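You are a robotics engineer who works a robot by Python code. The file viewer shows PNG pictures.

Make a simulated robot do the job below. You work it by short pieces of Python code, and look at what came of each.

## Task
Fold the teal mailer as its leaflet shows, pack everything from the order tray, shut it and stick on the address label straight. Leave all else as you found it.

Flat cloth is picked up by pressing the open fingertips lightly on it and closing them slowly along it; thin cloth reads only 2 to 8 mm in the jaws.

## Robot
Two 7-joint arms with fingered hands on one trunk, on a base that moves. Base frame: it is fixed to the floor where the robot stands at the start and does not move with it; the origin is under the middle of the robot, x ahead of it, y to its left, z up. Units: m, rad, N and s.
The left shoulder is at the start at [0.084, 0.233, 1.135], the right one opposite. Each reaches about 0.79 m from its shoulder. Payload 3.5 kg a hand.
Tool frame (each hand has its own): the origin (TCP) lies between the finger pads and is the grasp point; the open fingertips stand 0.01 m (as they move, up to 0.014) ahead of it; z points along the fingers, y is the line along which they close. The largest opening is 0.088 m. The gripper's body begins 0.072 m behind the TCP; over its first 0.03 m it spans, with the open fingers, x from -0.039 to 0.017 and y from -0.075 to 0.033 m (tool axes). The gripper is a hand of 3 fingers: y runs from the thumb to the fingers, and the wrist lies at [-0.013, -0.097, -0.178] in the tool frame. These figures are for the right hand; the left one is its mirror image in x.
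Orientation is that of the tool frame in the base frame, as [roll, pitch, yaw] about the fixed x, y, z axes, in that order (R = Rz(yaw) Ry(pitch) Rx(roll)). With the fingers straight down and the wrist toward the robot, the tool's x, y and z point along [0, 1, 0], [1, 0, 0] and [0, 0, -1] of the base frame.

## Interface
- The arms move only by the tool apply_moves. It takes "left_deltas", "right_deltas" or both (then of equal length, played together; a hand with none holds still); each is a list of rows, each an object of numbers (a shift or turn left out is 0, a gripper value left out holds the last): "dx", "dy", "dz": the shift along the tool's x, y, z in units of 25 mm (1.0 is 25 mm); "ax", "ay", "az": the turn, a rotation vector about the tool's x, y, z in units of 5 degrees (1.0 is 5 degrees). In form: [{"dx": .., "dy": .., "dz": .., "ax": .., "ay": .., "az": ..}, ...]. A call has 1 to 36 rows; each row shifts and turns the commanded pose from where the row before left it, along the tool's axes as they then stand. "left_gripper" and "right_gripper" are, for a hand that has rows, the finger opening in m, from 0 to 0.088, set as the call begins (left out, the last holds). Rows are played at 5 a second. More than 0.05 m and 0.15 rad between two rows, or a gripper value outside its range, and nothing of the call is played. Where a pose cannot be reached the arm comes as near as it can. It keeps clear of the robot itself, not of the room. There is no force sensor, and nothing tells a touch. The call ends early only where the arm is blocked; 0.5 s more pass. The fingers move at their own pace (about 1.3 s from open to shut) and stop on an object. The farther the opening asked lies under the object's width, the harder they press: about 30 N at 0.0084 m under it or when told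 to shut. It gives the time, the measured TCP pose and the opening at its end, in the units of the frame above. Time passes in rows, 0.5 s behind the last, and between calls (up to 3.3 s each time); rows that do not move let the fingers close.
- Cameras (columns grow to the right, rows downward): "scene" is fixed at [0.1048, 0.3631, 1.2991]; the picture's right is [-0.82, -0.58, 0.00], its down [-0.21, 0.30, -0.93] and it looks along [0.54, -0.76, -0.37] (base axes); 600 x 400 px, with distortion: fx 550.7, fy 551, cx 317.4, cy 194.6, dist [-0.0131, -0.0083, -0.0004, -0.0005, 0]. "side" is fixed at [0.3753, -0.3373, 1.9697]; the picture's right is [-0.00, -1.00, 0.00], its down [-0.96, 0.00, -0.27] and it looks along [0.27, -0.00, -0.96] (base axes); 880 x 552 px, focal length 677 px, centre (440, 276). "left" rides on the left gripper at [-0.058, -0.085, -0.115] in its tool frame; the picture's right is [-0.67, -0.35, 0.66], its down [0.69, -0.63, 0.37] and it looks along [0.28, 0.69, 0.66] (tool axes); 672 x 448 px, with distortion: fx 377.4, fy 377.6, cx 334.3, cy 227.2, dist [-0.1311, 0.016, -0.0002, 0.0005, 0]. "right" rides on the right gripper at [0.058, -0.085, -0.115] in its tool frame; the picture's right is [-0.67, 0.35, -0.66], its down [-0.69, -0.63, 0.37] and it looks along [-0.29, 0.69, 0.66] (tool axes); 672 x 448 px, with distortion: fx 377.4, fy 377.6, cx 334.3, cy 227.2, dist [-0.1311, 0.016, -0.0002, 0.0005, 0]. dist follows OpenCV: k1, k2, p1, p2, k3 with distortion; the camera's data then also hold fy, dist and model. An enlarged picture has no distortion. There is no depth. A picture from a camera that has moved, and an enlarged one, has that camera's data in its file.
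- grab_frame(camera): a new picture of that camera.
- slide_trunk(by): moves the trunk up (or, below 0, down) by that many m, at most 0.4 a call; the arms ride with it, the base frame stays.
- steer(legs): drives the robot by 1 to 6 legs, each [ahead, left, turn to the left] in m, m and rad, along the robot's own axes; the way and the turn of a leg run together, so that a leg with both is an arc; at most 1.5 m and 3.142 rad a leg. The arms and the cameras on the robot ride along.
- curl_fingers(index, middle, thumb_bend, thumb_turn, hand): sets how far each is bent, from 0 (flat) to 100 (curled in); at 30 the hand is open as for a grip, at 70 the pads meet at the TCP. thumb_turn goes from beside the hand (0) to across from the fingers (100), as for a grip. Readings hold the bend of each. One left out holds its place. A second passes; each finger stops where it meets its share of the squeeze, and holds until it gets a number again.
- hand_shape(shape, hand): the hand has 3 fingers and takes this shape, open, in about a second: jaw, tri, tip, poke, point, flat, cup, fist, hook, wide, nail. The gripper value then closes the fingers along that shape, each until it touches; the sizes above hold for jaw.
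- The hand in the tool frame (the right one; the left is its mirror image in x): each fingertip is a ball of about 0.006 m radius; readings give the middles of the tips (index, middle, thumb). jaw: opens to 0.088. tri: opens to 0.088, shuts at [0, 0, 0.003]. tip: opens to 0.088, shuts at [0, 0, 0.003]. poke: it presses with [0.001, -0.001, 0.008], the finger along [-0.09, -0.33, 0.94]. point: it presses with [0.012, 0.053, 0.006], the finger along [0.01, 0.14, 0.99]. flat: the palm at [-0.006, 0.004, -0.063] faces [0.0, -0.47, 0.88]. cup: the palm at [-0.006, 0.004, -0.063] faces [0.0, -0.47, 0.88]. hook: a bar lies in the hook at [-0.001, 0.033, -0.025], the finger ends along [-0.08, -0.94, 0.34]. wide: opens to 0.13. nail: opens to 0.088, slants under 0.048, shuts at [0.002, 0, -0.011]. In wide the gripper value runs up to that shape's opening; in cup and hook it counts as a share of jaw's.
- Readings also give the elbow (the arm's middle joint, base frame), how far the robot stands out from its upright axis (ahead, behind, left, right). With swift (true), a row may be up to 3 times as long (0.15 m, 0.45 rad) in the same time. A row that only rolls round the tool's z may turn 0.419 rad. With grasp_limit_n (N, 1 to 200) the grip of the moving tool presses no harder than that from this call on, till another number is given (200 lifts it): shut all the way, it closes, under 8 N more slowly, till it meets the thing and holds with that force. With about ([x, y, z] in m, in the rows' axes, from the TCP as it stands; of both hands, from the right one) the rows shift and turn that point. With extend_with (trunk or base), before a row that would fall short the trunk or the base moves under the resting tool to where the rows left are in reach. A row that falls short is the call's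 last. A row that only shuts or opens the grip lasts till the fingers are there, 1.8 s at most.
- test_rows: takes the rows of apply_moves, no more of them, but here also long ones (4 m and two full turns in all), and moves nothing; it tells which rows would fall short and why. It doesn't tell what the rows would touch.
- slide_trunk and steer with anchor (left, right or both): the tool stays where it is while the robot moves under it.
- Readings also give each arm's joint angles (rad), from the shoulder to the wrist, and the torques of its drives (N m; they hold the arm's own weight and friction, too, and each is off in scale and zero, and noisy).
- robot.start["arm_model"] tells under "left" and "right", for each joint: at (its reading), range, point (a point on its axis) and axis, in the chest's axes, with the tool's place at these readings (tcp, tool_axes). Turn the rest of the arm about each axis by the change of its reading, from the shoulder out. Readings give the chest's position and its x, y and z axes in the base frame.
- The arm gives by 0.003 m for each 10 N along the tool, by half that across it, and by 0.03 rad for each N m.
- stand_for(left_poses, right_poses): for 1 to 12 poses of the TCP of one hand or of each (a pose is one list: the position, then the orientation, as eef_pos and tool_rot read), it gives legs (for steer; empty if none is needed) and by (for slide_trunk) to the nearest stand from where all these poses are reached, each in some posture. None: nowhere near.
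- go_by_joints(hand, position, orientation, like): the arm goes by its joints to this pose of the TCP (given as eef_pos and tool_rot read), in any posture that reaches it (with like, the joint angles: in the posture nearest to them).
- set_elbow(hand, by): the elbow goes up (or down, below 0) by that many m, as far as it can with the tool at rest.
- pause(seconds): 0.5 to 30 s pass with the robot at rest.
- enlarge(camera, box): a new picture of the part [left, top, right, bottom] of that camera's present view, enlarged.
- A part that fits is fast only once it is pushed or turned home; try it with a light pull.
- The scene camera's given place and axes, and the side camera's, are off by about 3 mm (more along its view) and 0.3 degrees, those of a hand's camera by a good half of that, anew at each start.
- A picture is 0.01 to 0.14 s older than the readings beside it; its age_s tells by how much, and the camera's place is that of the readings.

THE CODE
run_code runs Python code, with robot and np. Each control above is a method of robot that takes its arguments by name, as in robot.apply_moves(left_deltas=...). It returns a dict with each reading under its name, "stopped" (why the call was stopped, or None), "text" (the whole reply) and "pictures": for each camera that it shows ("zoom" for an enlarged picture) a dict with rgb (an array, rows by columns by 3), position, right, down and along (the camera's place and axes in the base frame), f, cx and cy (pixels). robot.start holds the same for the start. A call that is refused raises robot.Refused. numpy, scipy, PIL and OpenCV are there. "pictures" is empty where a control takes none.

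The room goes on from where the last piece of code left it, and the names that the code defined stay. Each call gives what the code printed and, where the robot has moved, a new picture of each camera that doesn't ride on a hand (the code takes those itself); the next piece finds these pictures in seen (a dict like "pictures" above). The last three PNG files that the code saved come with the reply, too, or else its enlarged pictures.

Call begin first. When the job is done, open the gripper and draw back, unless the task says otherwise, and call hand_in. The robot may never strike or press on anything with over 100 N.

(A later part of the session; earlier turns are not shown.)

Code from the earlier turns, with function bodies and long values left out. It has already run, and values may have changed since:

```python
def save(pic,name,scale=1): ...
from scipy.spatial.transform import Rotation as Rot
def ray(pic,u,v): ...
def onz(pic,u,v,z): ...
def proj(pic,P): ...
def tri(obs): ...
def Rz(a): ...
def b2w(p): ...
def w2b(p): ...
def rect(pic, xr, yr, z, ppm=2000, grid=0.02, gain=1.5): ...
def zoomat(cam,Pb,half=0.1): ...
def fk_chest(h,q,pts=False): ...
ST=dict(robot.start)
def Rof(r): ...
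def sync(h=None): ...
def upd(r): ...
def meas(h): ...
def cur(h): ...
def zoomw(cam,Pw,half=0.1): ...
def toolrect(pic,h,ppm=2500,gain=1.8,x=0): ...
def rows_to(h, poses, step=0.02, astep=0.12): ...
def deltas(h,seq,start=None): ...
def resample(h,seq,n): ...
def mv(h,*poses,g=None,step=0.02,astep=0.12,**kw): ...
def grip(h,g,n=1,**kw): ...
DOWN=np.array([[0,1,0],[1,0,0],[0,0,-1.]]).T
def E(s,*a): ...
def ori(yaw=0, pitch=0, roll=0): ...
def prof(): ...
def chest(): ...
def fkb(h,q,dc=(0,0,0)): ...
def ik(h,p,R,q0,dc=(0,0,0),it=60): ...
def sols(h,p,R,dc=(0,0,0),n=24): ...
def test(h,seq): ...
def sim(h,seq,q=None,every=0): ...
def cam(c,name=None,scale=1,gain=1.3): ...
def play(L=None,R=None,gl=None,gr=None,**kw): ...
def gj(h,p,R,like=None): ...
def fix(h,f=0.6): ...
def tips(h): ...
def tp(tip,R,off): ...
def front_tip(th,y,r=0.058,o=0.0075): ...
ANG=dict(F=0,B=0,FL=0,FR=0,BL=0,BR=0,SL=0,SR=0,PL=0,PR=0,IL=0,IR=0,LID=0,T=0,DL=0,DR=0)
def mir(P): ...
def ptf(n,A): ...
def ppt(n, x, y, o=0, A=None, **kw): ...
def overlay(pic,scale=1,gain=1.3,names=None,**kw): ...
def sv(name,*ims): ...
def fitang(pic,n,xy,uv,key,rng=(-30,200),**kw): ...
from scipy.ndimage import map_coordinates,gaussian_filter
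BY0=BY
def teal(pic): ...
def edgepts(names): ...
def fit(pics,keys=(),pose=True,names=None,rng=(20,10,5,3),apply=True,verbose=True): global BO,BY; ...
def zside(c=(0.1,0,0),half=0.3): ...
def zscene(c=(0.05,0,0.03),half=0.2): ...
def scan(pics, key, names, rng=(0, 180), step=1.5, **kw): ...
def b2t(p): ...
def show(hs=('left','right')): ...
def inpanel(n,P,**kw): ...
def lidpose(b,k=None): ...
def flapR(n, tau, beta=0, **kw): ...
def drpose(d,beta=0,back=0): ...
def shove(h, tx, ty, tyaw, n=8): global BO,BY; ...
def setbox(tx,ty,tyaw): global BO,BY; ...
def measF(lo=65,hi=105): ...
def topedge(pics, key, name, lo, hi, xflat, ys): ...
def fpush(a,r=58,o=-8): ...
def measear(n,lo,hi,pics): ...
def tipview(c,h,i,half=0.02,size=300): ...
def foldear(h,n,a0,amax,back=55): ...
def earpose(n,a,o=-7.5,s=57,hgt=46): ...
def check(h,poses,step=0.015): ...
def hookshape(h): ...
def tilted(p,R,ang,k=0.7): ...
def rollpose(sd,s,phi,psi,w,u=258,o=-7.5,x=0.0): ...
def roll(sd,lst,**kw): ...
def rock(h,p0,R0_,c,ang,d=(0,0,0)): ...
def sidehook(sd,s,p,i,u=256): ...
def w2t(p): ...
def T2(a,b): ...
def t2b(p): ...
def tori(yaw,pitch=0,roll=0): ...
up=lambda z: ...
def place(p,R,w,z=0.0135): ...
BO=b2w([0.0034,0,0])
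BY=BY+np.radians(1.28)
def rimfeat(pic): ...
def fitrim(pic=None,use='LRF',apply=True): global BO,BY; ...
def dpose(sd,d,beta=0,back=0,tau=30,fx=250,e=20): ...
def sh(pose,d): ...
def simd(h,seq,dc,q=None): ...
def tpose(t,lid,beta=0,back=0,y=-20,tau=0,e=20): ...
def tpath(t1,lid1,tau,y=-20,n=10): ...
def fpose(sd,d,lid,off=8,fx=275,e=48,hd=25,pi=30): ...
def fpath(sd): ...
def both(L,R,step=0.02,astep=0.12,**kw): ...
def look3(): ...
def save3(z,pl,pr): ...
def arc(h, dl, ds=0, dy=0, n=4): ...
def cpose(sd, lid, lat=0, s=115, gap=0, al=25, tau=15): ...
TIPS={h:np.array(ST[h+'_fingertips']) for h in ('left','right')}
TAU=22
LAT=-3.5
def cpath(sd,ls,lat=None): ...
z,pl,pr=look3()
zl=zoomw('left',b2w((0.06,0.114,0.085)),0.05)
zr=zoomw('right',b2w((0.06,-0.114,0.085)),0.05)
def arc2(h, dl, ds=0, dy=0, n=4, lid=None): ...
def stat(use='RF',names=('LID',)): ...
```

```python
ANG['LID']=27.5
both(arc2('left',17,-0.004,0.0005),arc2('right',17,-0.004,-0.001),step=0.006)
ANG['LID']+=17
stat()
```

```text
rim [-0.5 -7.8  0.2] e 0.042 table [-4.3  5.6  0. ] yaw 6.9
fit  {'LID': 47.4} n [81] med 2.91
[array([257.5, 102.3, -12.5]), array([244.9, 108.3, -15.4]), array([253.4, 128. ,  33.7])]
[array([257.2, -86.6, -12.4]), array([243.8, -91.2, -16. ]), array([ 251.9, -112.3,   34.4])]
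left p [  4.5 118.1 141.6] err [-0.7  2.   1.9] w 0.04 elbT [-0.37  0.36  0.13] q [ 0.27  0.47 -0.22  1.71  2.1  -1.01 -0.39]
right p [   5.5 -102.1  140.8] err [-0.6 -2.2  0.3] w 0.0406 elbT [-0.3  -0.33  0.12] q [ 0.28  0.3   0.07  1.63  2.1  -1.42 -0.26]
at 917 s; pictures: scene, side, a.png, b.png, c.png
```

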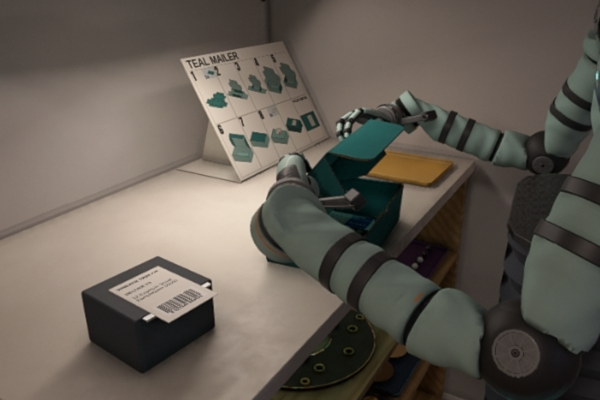

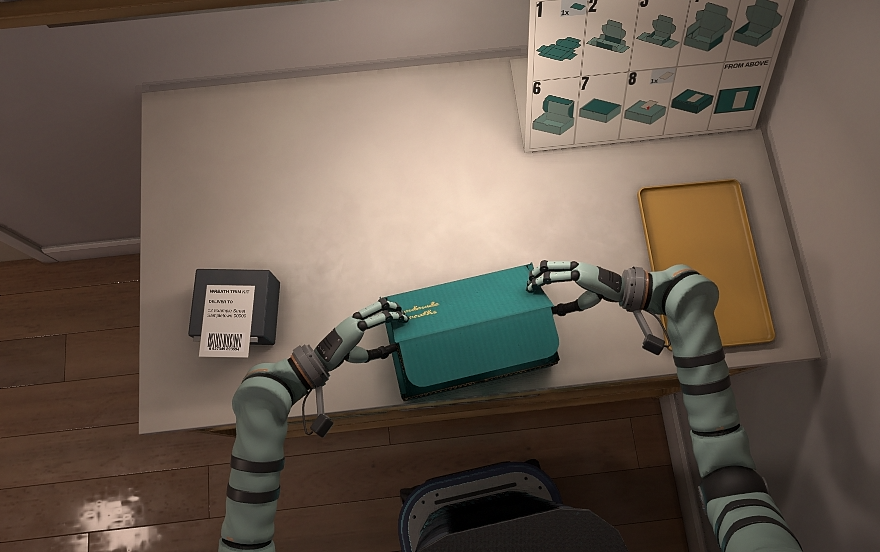

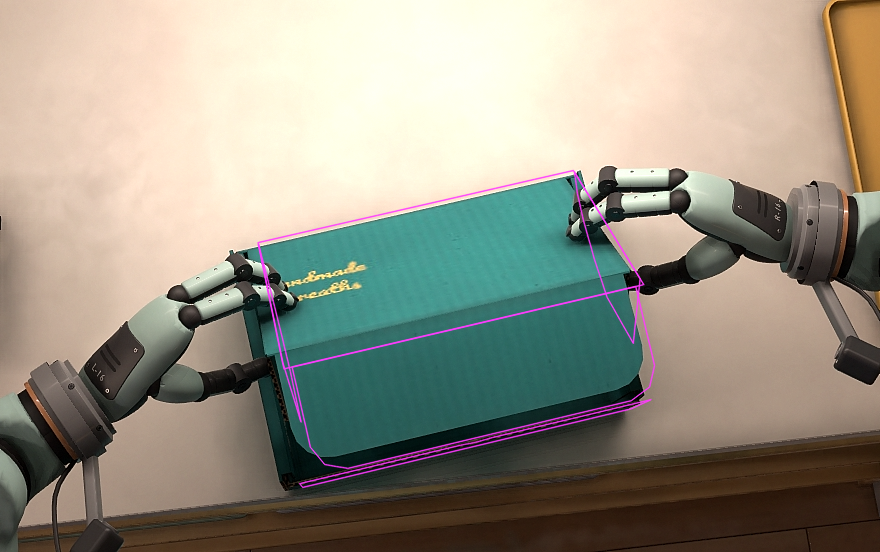

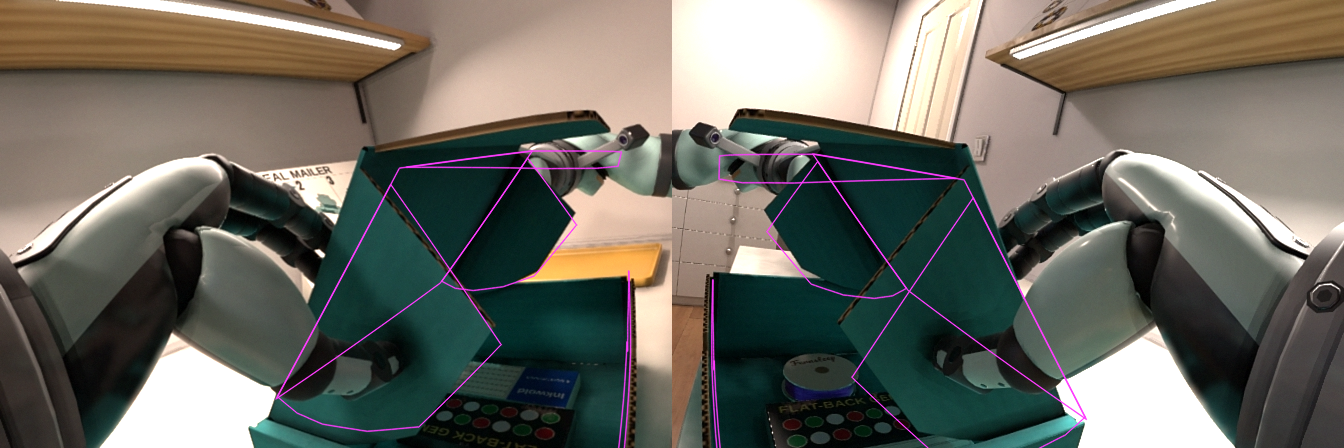

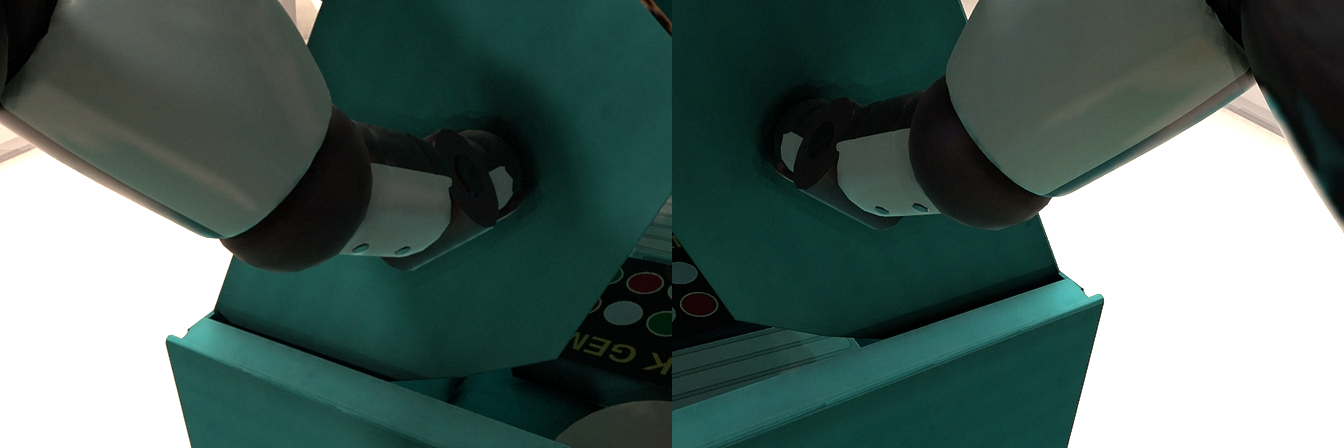

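```python
setbox(-4.7,13.4,6.8)
ANG.update(B=90.5,LID=39,T=58)
z=zside((0.0,0,0.12),0.15)
def lidpts(z):
    return z
sv('a.png',overlay(z,names=['LID','T','F']))
for h in ('left','right'): print([inpanel('LID',t) for t in tips(h)], (tips(h)[2]*1000).round(1))
print('theta',180-ANG['B']-ANG['LID'])
```

```text
[array([256.1,  94.6,  -5.1]), array([243.9, 100.6,  -9.2]), array([247.7, 120.2,  40.5])] [-13.4 120.2 123.3]
[array([255.5, -94.4,  -5.5]), array([242.5, -98.9, -10.3]), array([ 245.9, -120.2,   40.6])] [ -12.3 -120.2  121.7]
theta 50.5
at 917 s; pictures: a.png
```

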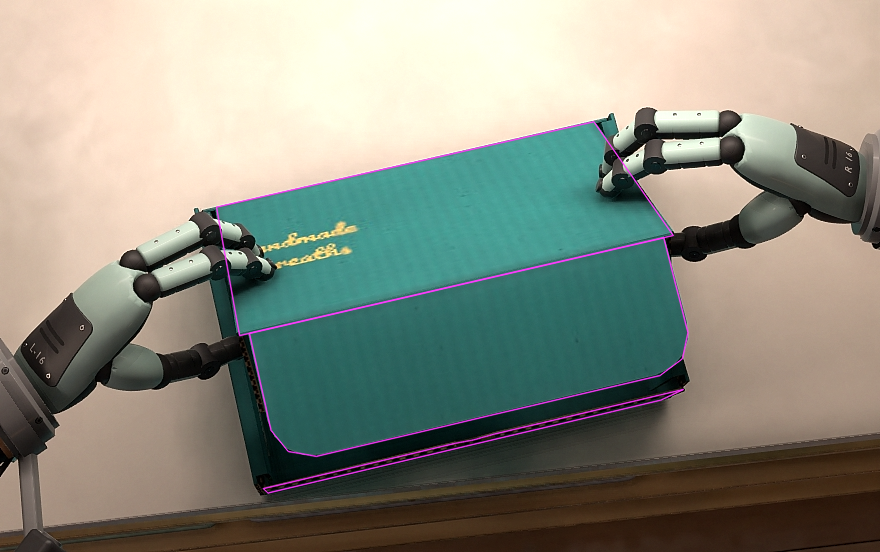

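```python
LA=arc2('left',16.5,0.0,0.0); RA=arc2('right',16.5,0.0,0.0)
check('left',LA); check('right',RA)
both(LA,RA,step=0.006)
ANG['LID']+=16.5
def stat2():
    z=zside((0.0,0,0.10),0.15); pl=cam('left'); pr=cam('right')
    for h in ('left','right'): print([inpanel('LID',t) for t in tips(h)], (tips(h)[2]*1000).round(1))
    show(); save3(z,pl,pr); print('theta',180-ANG['B']-ANG['LID'])
    return z,pl,pr
z,pl,pr=stat2()
```

```text
[array([255.3,  94.6,  -2.6]), array([242.9, 100.6,  -6.6]), array([246.9, 120.5,  42.9])] [-23.9 120.5  92.7]
[array([255.6, -92.2,  -7.4]), array([242.7, -96.7, -12.2]), array([ 246. , -116.9,   38.4])] [ -20.6 -116.9   95.9]
left p [-12.7 110.6 115.1] err [-1.9  2.1 -1. ] w 0.0387 elbT [-0.39  0.33  0.11] q [ 0.17  0.34 -0.13  1.67  2.19 -1.12 -0.8 ]
right p [  -9.3 -107.8  119. ] err [ 0.4 -0.1  1.8] w 0.0396 elbT [-0.32 -0.31  0.1 ] q [ 0.2   0.22  0.11  1.61  2.2  -1.48 -0.64]
theta 34.0
at 920 s; pictures: scene, side, a.png, b.png
```

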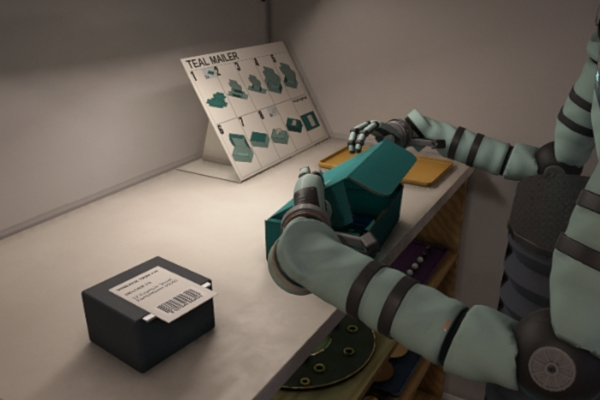

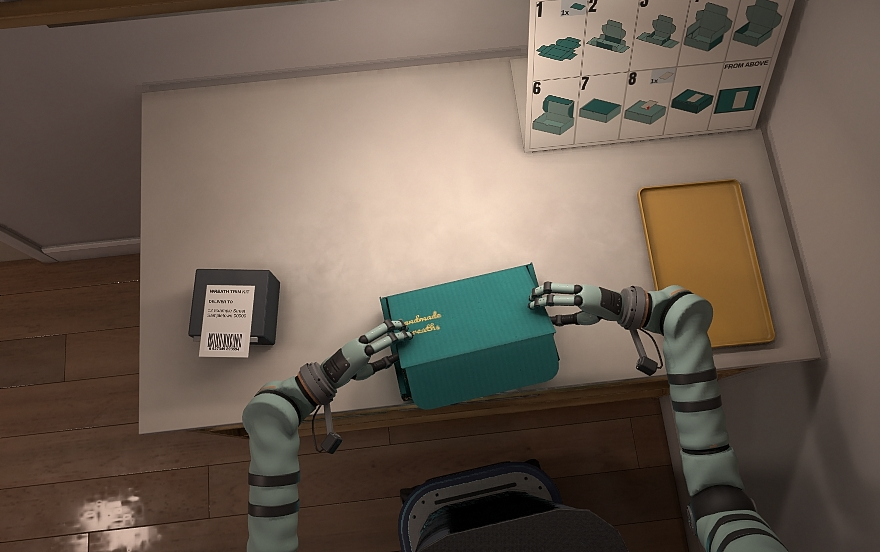

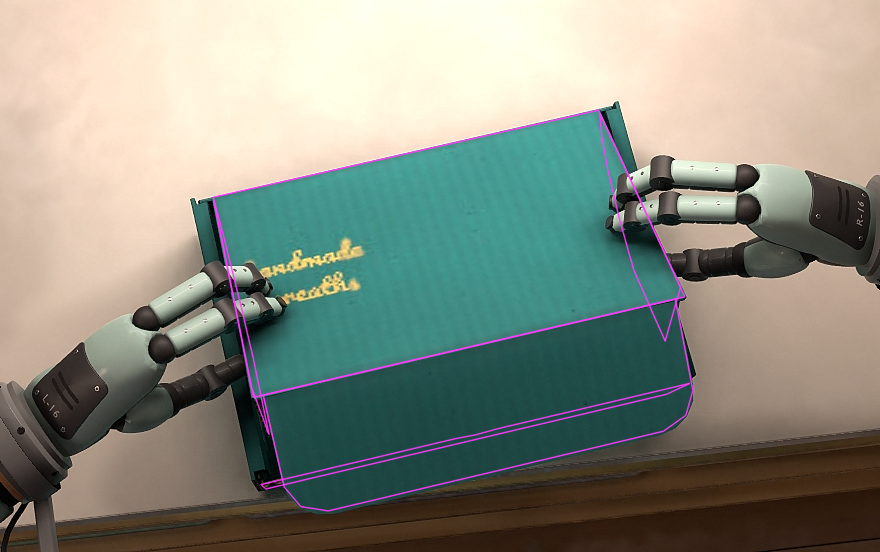

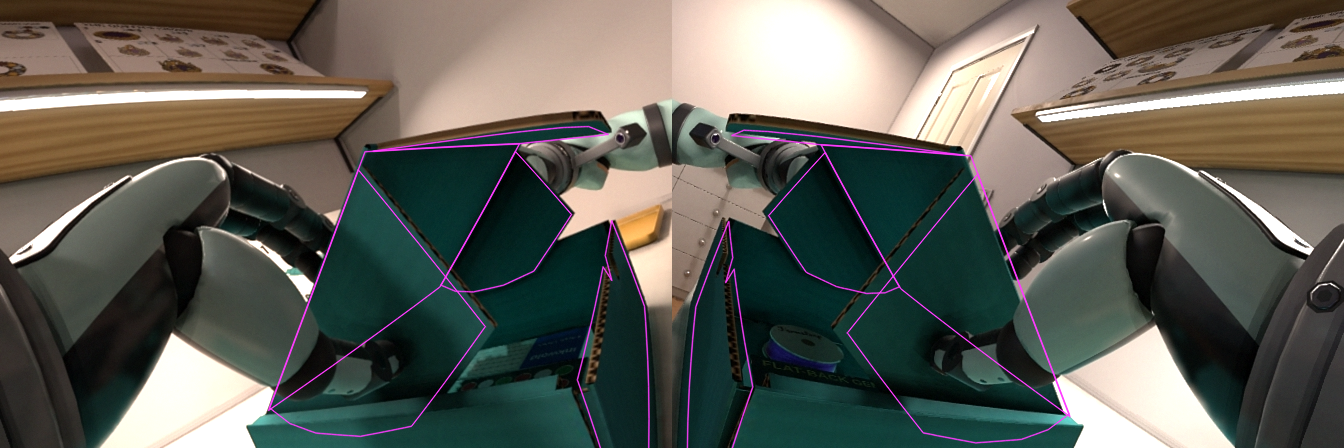

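```python
def rollup(h,ang,n=5):
    p,R=cur(h); t=p+R@TIPS[h][0]; u=ptf('LID',ANG)[0][:,0]; out=[]
    best=None
    for sg in (1,-1):
        Q=Rot.from_rotvec(u*np.radians(ang)*sg).as_matrix(); w=t+Q@(p+R@np.array([0,-0.097,-0.178])-t)
        if best is None or w[2]>best[0]: best=(w[2],sg)
    for k in np.linspace(0,1,n+1)[1:]:
        Q=Rot.from_rotvec(u*np.radians(ang)*best[1]*k).as_matrix(); out.append((t+Q@(p-t),Q@R))
    return out
LA=rollup('left',25); RA=rollup('right',25)
for h,A_ in (('left',LA),('right',RA)):
    p,R=A_[-1]; print([inpanel('LID',p+R@t) for t in TIPS[h]],((p+R@TIPS[h][2])*1000).round(0)); check(h,A_)
both(LA,RA,step=0.006,astep=0.07)
n_=-ptf('LID',ANG)[0][:,2]
mv('right',sh(cur('right'),n_*0.02+[0,-0.01,0]),sh(cur('right'),n_*0.04+[0,-0.08,0]),step=0.01)
z,pl,pr=stat2()
```

```text
[array([254.4,  93.1,  -5.4]), array([242. ,  96.7, -10.5]), array([245.1, 135. ,  27.3])] [-14. 135. 105.]
[array([254.9, -92.2,  -5.7]), array([242. , -94.3, -12. ]), array([ 245.4, -133.6,   23.7])] [ -12. -134.  108.]
[array([252.6,  94.2,  -6. ]), array([239.9,  97.1, -11.3]), array([244. , 135.9,  25.3])] [-11.6 135.9 105.7]
[array([ 254.3, -173.2,  -48. ]), array([ 241.4, -175.3,  -54.3]), array([ 243.6, -214.4,  -17.9])] [  12.8 -214.4  141.3]
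left p [ -3.9 116.4 122.7] err [ 2.1  0.3 -0.4] w 0.0406 elbT [-0.33  0.39  0.16] q [ 0.41  0.57 -0.3   1.66  2.13 -1.29 -0.55]
right p [  19.3 -195.9  158.9] err [ 1.8 -1.   1.5] w 0.04 elbT [-0.23 -0.39  0.18] q [ 0.48  0.62  0.    1.43  2.41 -1.78 -0.47]
theta 34.0
at 925 s; pictures: scene, side, a.png, b.png
```

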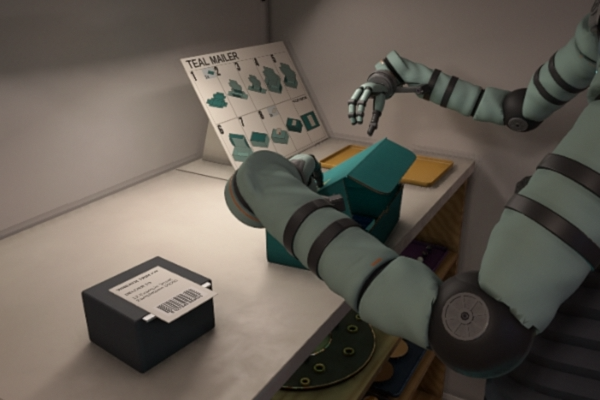

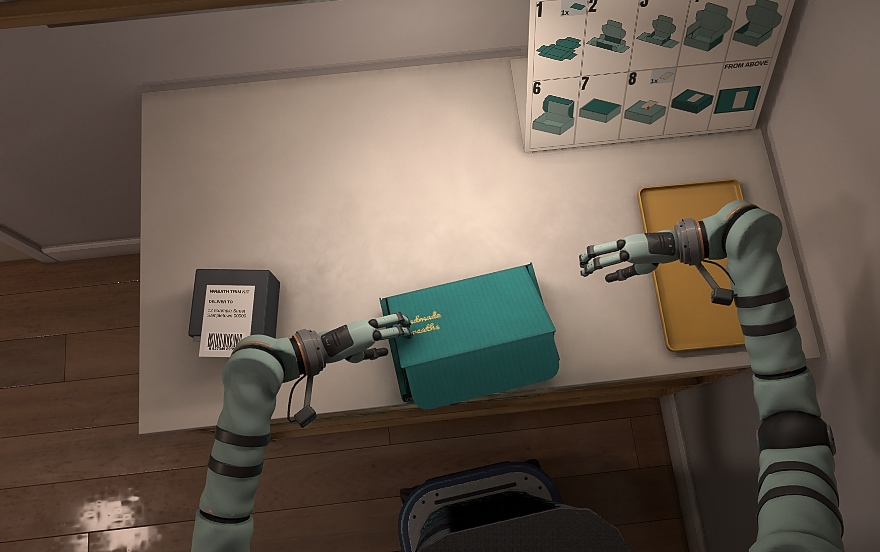

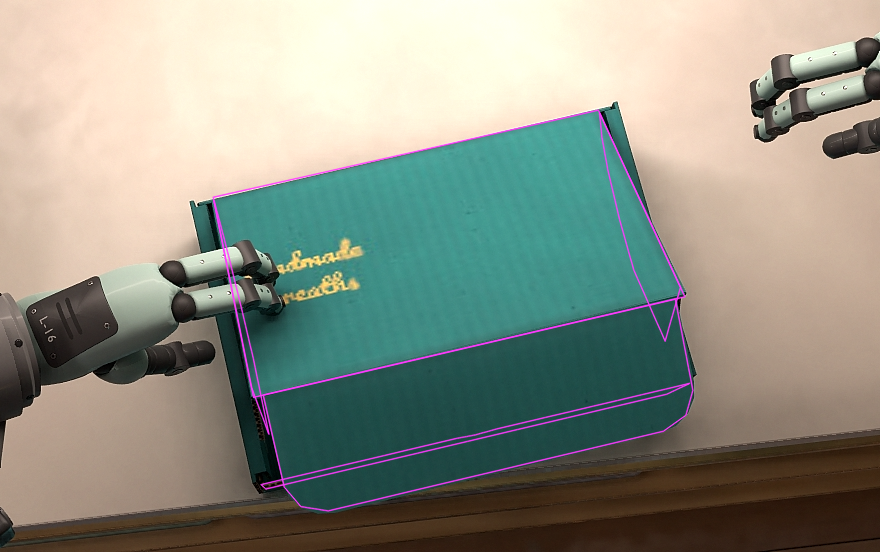

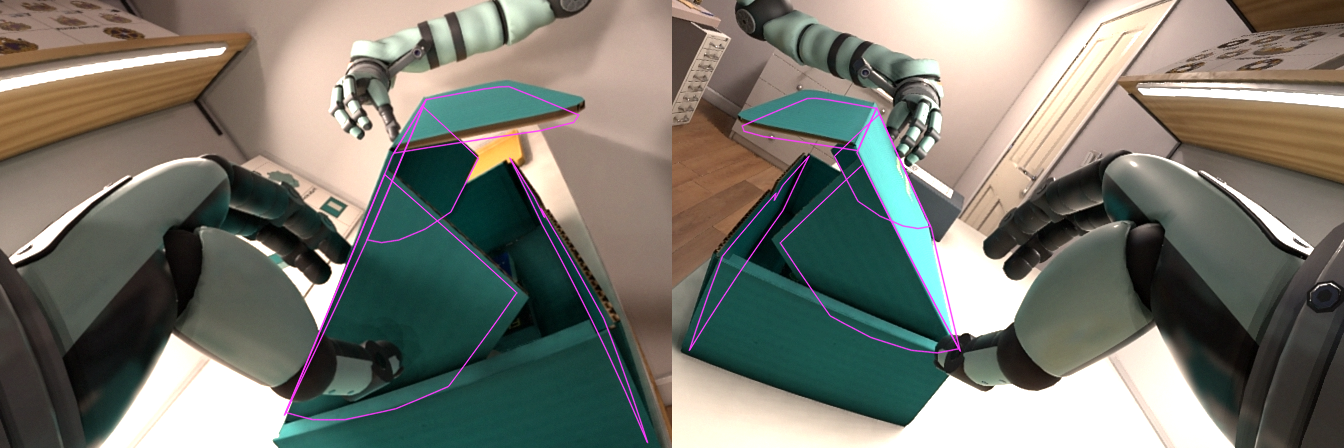

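```python
ANG['T']=55
upd(robot.hand_shape(shape='point',hand='right')); upd(robot.pause(seconds=1.5)); PR=np.array(ST['right_fingertips'][0]); print(ST['right_fingertips'])
RT=ori(45,42)
def kpose(t,th,off=8,r=45,y=-25,B=None):
    B=ANG['B'] if B is None else B
    return tp(ppt('T',307+r,y,-off,T=t,LID=180-B-th,B=B),RT,PR)
fix('right')
pa=[tp((-0.03,-0.15,0.21),ori(60,35),PR),kpose(55,34,45),kpose(55,34,18)]
allp=pa+[kpose(t,34-(t-55)/45*7) for t in (55,65,75,85,93,100)]+[kpose(100,th) for th in (24,21)]
sim('right',rows_to('right',allp),every=6); test('right',rows_to('right',allp))
for p,R in allp: print(((p+R@PR)*1000).round(0))
```

```text
[[0.0109, 0.0533, 0.0], [-0.0081, -0.0059, -0.0481], [0.0152, 0.0259, -0.0226]]
    0 [ 0.39  0.62  0.05  1.59  2.31 -1.68 -0.45] [-0.3  -0.38  0.17]
    6 [-0.    0.41  0.13  2.24  1.73 -1.36 -0.31] [-0.42 -0.34  0.11]
    12 [-0.32  0.03 -0.15  2.47  1.22 -1.21 -0.42] [-0.51 -0.21  0.1 ]
    18 [-0.34  0.02 -0.14  2.23  1.32 -1.04 -0.73] [-0.52 -0.21  0.1 ]
right sim end q [-0.33  0.02 -0.14  2.12  1.38 -0.98 -0.87] elb [-0.51 -0.21  0.1 ] wr [-0.23 -0.2   0.12] margin 0.04 err 0.0002 min|q6| 0.98
every row is in reach
right fingertips at the last pose, as now bent (base frame): [[0.507, -0.426, 0.948], [0.483, -0.501, 0.944], [0.485, -0.454, 0.947]]
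[ -30. -150.  210.]
[-108.  -25.  188.]
[-98. -25. 163.]
[-95. -25. 153.]
[-94. -25. 141.]
[-92. -25. 129.]
[-88. -25. 119.]
[-84. -25. 111.]
[-80. -25. 105.]
[-81. -25.  97.]
[-82. -25.  88.]
at 928 s; pictures: scene, side
```

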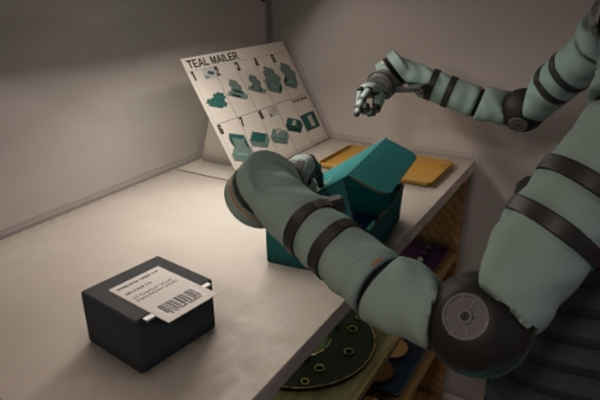

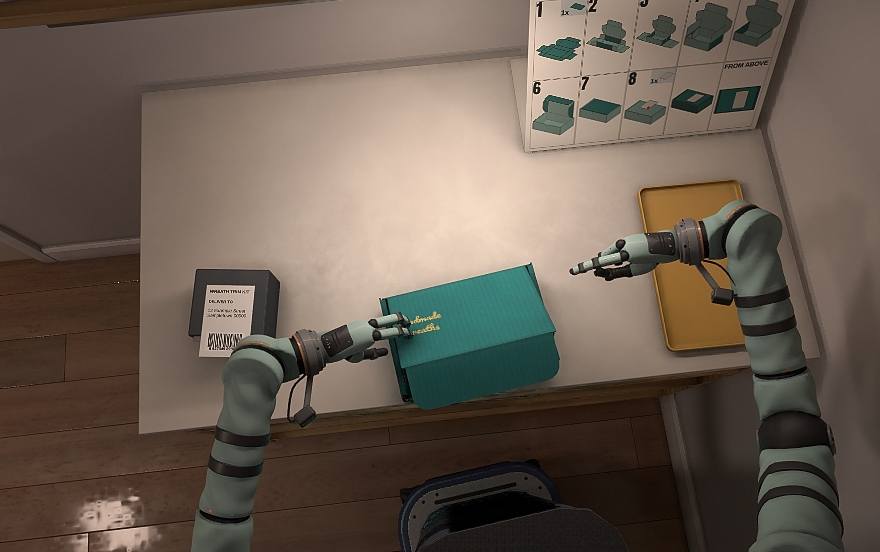

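```python
keepL=cur('left')
r=upd(robot.steer(legs=[[-0.06,0.0,0.0]],anchor='both')); print(r['stopped']); show(); sync(); print(chest()[1])
YK=20
pa=[tp((-0.04,-0.14,0.215),ori(60,35),PR),kpose(55,34,45,y=YK)]
check('right',pa+[kpose(55,34,18,y=YK)]+[kpose(t,34-(t-55)/45*7,y=YK) for t in (55,65,75,85,93,100)]+[kpose(100,th,y=YK) for th in (24,21)])
mv('right',*pa); fix('right'); mv('right',kpose(55,34,18,y=YK),step=0.01)
z,pl,pr=stat2(); print(inpanel('T',tips('right')[0]))
```

```text
None
left p [ -4.1 115.7 123.2] err [ 1.9 -0.4  0.1] w 0.0403 elbT [-0.34  0.36  0.18] q [ 0.59  0.52 -0.3   1.38  2.19 -1.36 -0.63]
right p [  20.1 -196.7  158.5] err [ 1.6 -1.2 -0. ] w 0.0 elbT [-0.24 -0.37  0.21] q [ 0.7   0.58 -0.04  1.09  2.41 -1.85 -0.57]
[-0.5194  0.0263  0.3878]
[array([254.5,  93.4,  -5.6]), array([240.6,  96.3, -10.6]), array([244.7, 135.1,  26. ])] [-12.6 135.1 105.5]
[array([348.4,  20. ,  27.3]), array([379.7, -47.4,  52.9]), array([370.8,  -2.1,  44.3])] [-127.4   -2.1  160.8]
left p [ -4.9 115.6 122.5] err [-0.8 -0.  -0.7] w 0.0403 elbT [-0.34  0.36  0.17] q [ 0.59  0.51 -0.3   1.37  2.2  -1.36 -0.63]
right p [-119.4  -15.9  126.8] err [-0.9 -0.2 -0.1] w 0.0 elbT [-0.46 -0.31  0.09] q [-0.05  0.22 -0.36  2.22  0.93 -0.87 -0.24]
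theta 34.0
[353.1  20.  -18.2]
at 935 s; pictures: scene, side, a.png, b.png
```

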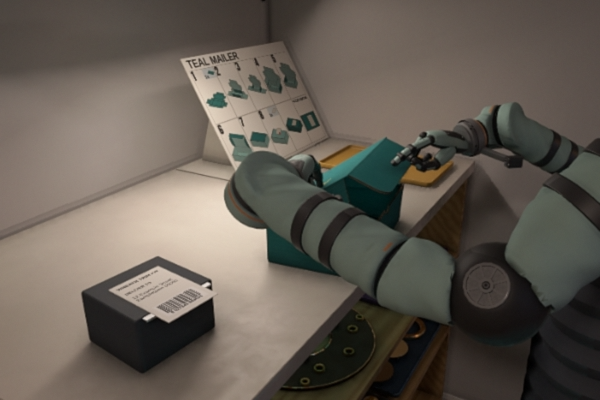

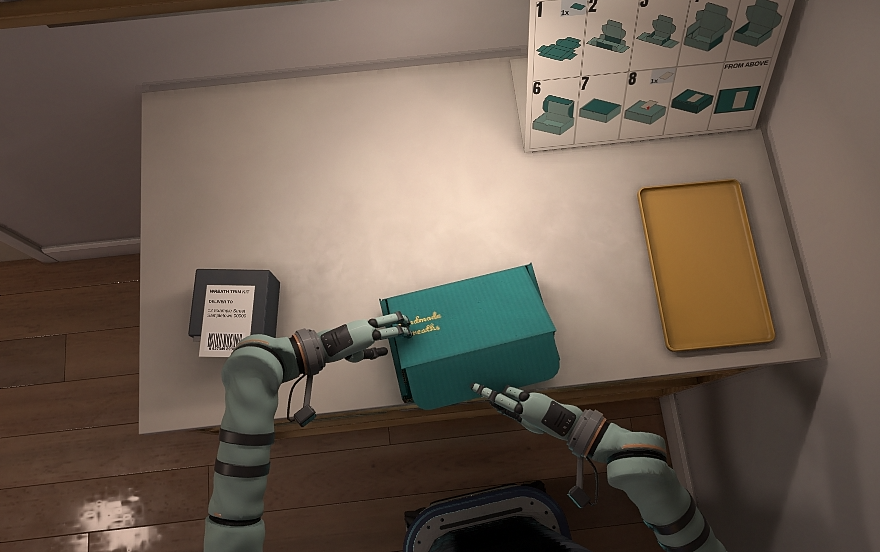

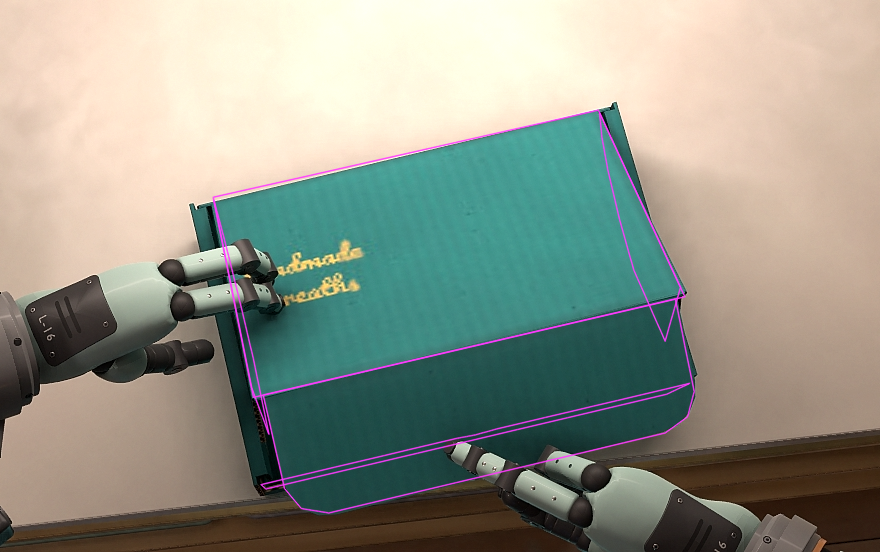

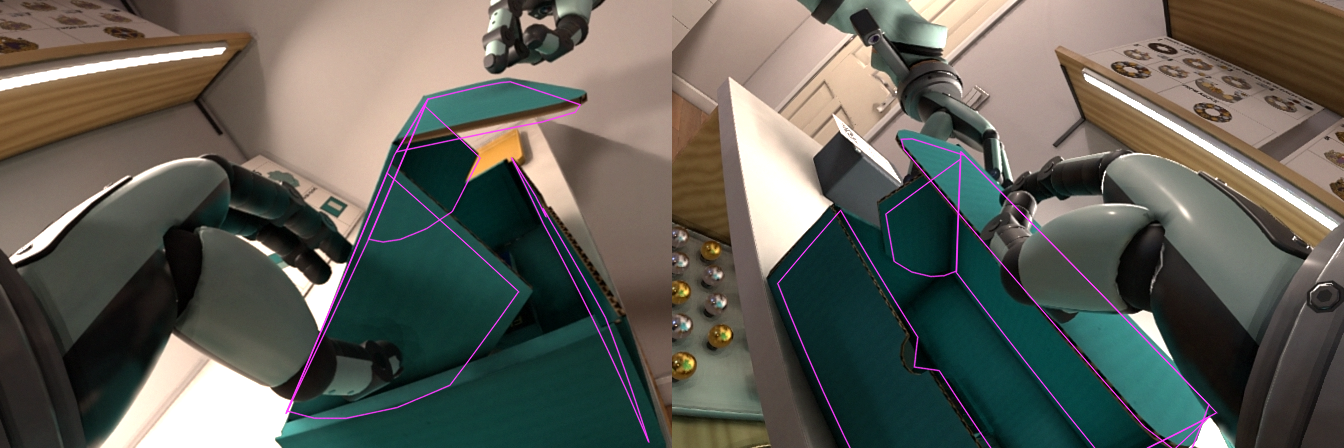

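```python
ts=(55,65,75,85,92,98)
RA=[kpose(t,34-(t-55)/43*5,y=YK) for t in ts]
LA=arc2('left',5,0,0,n=6)
play(L=rows_to('left',LA,0.003),R=rows_to('right',RA,0.006))
ANG['LID']+=5; ANG['T']=98
z,pl,pr=stat2(); print(inpanel('T',tips('right')[0]))
zl=zoomw('left',b2w((-0.075,0.08,0.085)),0.05)
sv('c.png',overlay(zl,gain=2.0,names=['T','F']))
```

```text
[array([253. ,  95.3,  -5.9]), array([239.1,  98.2, -10.9]), array([243.4, 137.2,  25.6])] [-13.6 137.2  97.2]
[array([310.8,  19.5,  46.5]), array([344.2, -46.9,  68.1]), array([334.6,  -1.6,  60.2])] [-110.1   -1.6  111.1]
left p [ -7.4 117.6 114.7] err [ 0.6  2.  -1.1] w 0.0405 elbT [-0.35  0.36  0.17] q [ 0.55  0.5  -0.28  1.41  2.15 -1.34 -0.72]
right p [-102.   -15.4   77.1] err [-1.3  0.3  1.5] w 0.0804 elbT [-0.45 -0.33  0.09] q [-0.02  0.28 -0.41  2.03  0.99 -0.64 -0.42]
theta 29.0
[352.5  19.5 -10.3]
at 938 s; pictures: scene, side, a.png, b.png, c.png
```

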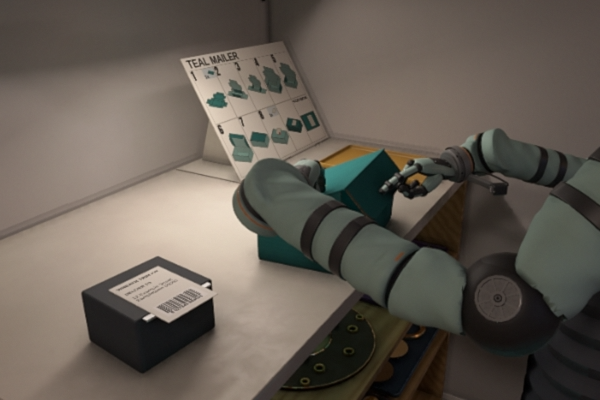

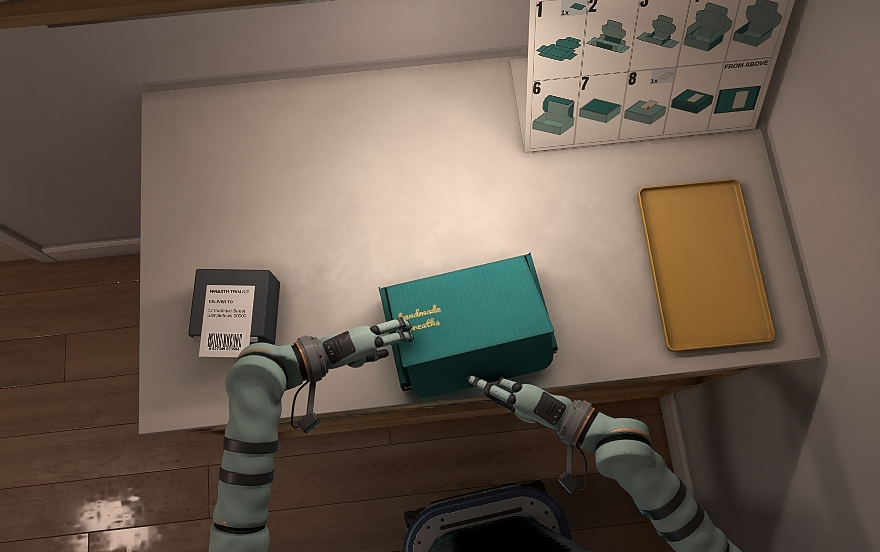

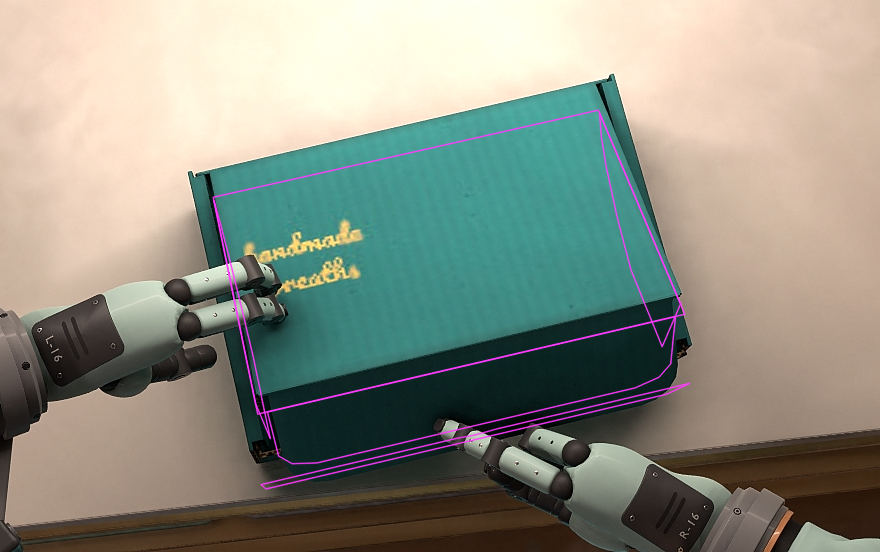

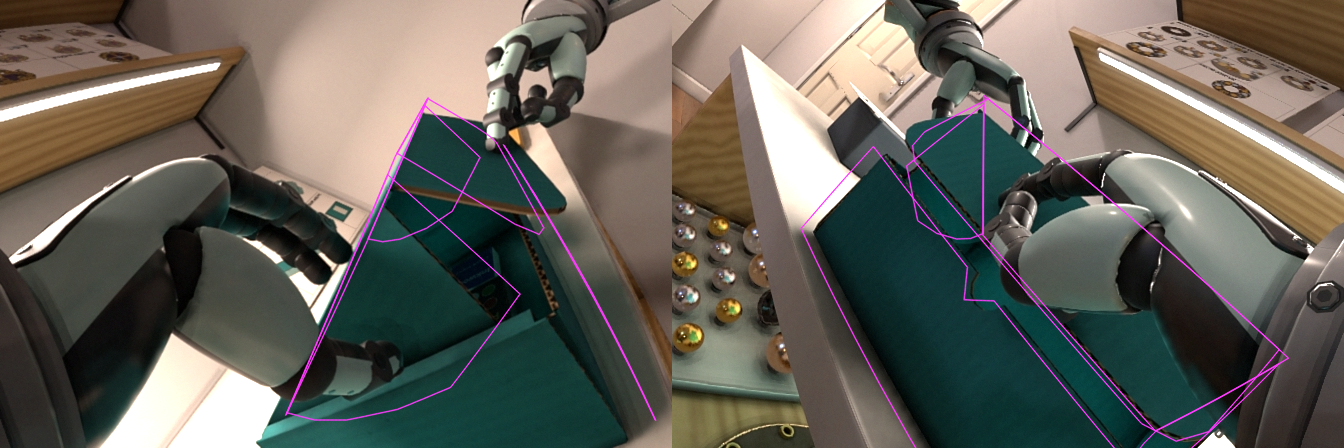

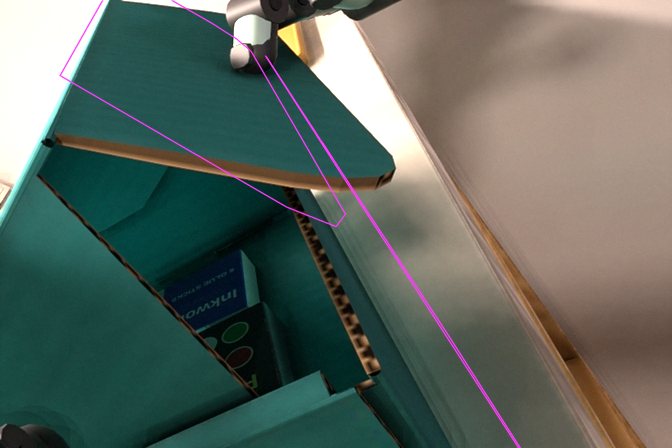

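```python
p,R=cur('right')
mv('right',(p+[-0.008,0,0.012],R),(p+[-0.012,0,0.035],R),(p+[-0.02,0,0.07],R),step=0.008)
z=zside((0.01,0,0.08),0.14)
sv('a.png',rect(z,(-0.11,0.13),(-0.16,0.16),0.0765,ppm=3500,gain=1.6))
def rimfit2(z,apply=True):
    # outer top edges of both side walls and their rear ends against the light table
    global BO,BY
    G=np.asarray(z['rgb']).astype(float)[...,0]
    def samp(P): 
        uv=proj(z,np.array(P)@Rz(BY).T+BO); return map_coordinates(G,uv[:,::-1].T,order=1)
    out={}
    for sg in (1,-1):
        pts=[]
        for x in np.arange(0.03,0.085,0.004):
            ys=np.arange(0.105,0.150,0.0002)*sg; g=samp([(x,y,0.0755) for y in ys]); lo,hi=np.percentile(g,10),g[-10:].mean()
            k=np.nonzero(g<lo+0.4*(hi-lo))[0]
            if len(k) and hi-lo>40: pts.append((x,ys[k.max()]))
        out[sg]=np.array(pts)
    return out
o=rimfit2(z); print({k:(v*1000).round(1).tolist() for k,v in o.items()})
```

```text
{1: [[30.0, 148.4], [42.0, 122.8], [46.0, 122.8], [50.0, 122.6], [54.0, 122.8], [58.0, 122.8], [62.0, 122.8], [66.0, 123.0], [70.0, 122.8], [74.0, 122.8], [78.0, 122.8], [82.0, 122.8]], -1: [[30.0, -126.4], [34.0, -126.4], [38.0, -126.4], [42.0, -126.4], [46.0, -126.4], [50.0, -126.4], [54.0, -126.4], [58.0, -126.2], [62.0, -126.2], [66.0, -126.2], [70.0, -126.0], [74.0, -126.2], [78.0, -126.2], [82.0, -126.2]]}
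at 940 s; pictures: scene, side, a.png
```

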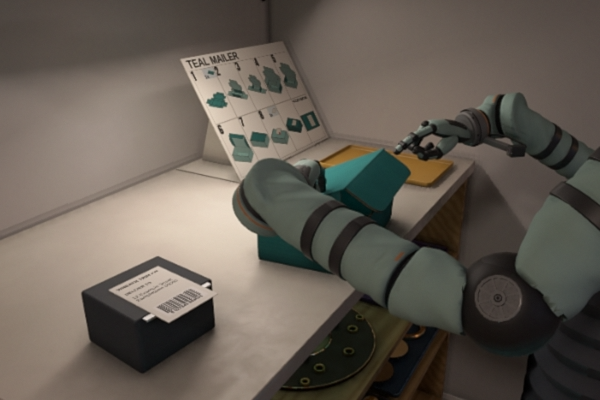

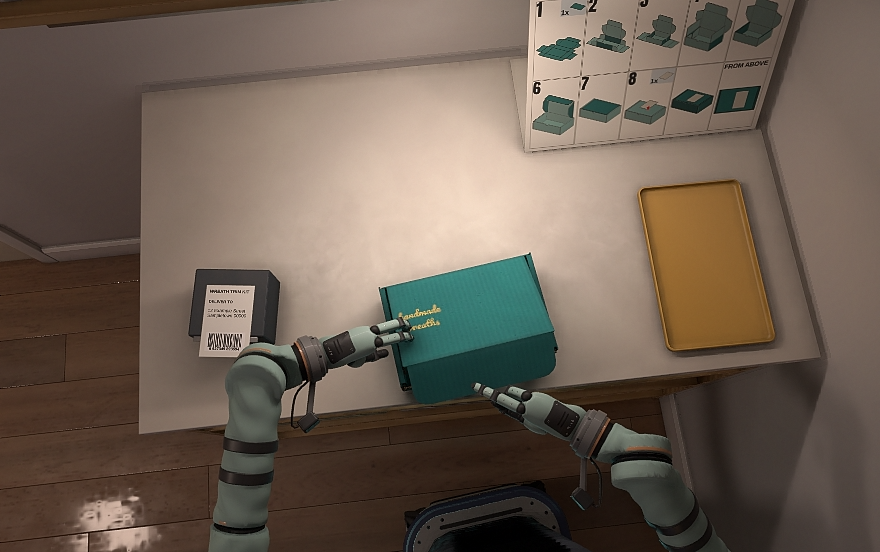

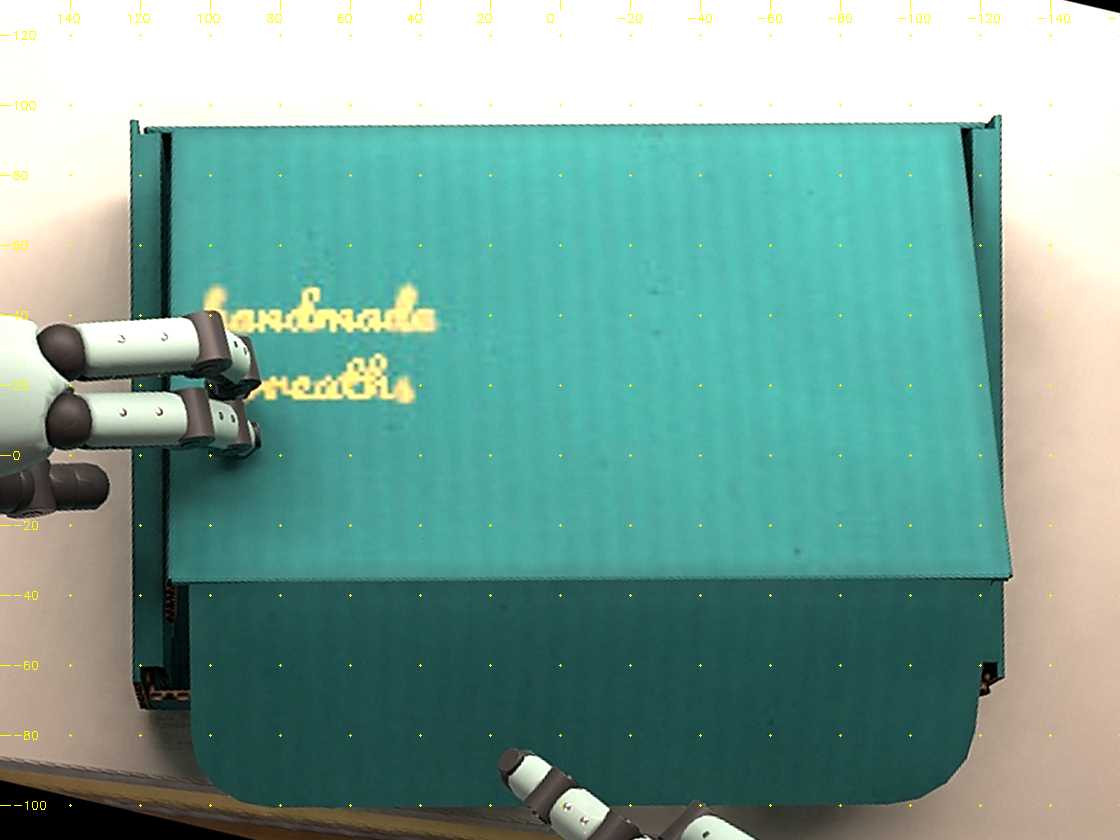

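```python
def movebox(dx,dy,dyaw):
    global BO,BY
    BO=b2w([dx/1000,dy/1000,0]); BY=BY+np.radians(dyaw); print('table',(w2t(BO)*1000).round(1),'yaw %.1f'%np.degrees(BY-BY0))
movebox(16,-1.8,0.25)
ANG.update(B=91.3,LID=180-91.3-26.5,T=55,F=86)
mv('right',sh(cur('right'),(-0.01,0,0.04)))
upd(robot.hand_shape(shape='jaw',hand='right')); grip('right',0.055,n=9); TIPS['right']=np.array(ST['right_fingertips']); print(TIPS['right'])
def vpose(t,th,y=15,r=46,gap=0,B=None,toff=8.0,foff=7.5,tau=0):
    B=ANG['B'] if B is None else B; lid=180-B-th
    th_=ppt('T',307+r,y,-toff,T=t,LID=lid,B=B); R,_=ptf('LID',dict(ANG,LID=lid,B=B)); n=-R[:,2]; C=ppt('LID',307,y,0,LID=lid,B=B)
    T_=TIPS['right']
    def mk(pi): 
        Rt=E('y',-pi)@E('x',tau)@DOWN; p=th_-Rt@T_[2]; return p,Rt
    from scipy.optimize import brentq
    pi=brentq(lambda a:((mk(a)[0]+T_[:2]@mk(a)[1].T-C)@n).min()-(foff+gap)/1000,-20,65)
    return mk(pi)
for t,th in ((55,26.5),(78,26.5),(99,26.5),(99,21)):
    p,R=vpose(t,th); print(t,th,(p*1000).round(0),'pitch',np.degrees(np.arcsin(R[0,2])).round(0),[inpanel('LID',p+R@q,LID=180-91.3-th) for q in TIPS['right']])
pa=[sh(vpose(55,26.5),(-0.015,0,0.04)),vpose(55,26.5,toff=12,gap=1)]
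sim('right',rows_to('right',pa+[vpose(78,26.5),vpose(99,26.5),vpose(99,21)]),every=4); test('right',rows_to('right',pa+[vpose(78,26.5),vpose(99,26.5),vpose(99,21)]))
z=zside((0.0,0,0.10),0.15); sv('a.png',overlay(z,names=['LID','T','F']))
```

```text
table [11.4 13.5  0. ] yaw 7.0
[[ 0.0053  0.0334  0.0039]
 [-0.0093  0.0341  0.0028]
 [-0.0002 -0.0337  0.0031]]
55 26.5 [-73.  15. 139.] pitch 11.0 [array([286.5,  20.5,  -7.5]), array([286.6,   5.9,  -8.8]), array([339.9,  15. ,  33.1])]
78 26.5 [-66.  15. 130.] pitch 23.0 [array([280.6,  20.5,  -7.5]), array([281. ,   5.9,  -8.7]), array([324.4,  15. ,  43.3])]
99 26.5 [-54.  15. 122.] pitch 28.0 [array([268.1,  20.5,  -7.5]), array([268.6,   5.9,  -8.7]), array([307.7,  15. ,  46.7])]
99 21 [-58.  15. 109.] pitch 34.0 [array([268.1,  20.5,  -7.5]), array([268.6,   5.9,  -8.7]), array([307.7,  15. ,  46.7])]
    0 [ 0.05  0.13 -0.36  2.39  0.75 -1.22  0.18] [-0.48 -0.24  0.09]
    4 [ 0.16 -0.26 -0.43  2.28  0.28 -1.7   0.54] [-0.45 -0.12  0.1 ]
    8 [ 0.35 -0.35 -0.42  2.01  0.09 -1.96  0.92] [-0.4  -0.09  0.13]
    12 [ 0.3  -0.05 -0.64  1.94 -0.16 -1.49  1.1 ] [-0.41 -0.17  0.1 ]
right sim end q [ 0.26  0.02 -0.71  1.92 -0.31 -1.37  1.19] elb [-0.42 -0.19  0.1 ] wr [-0.24  0.    0.2 ] margin 0.02 err 0.0002 min|q6| 1.22
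every row is in reach
right fingertips at the last pose, as now bent (base frame): [[0.566, -0.368, 0.983], [0.57, -0.382, 0.985], [0.512, -0.386, 0.947]]
at 945 s; pictures: scene, side, a.png
```

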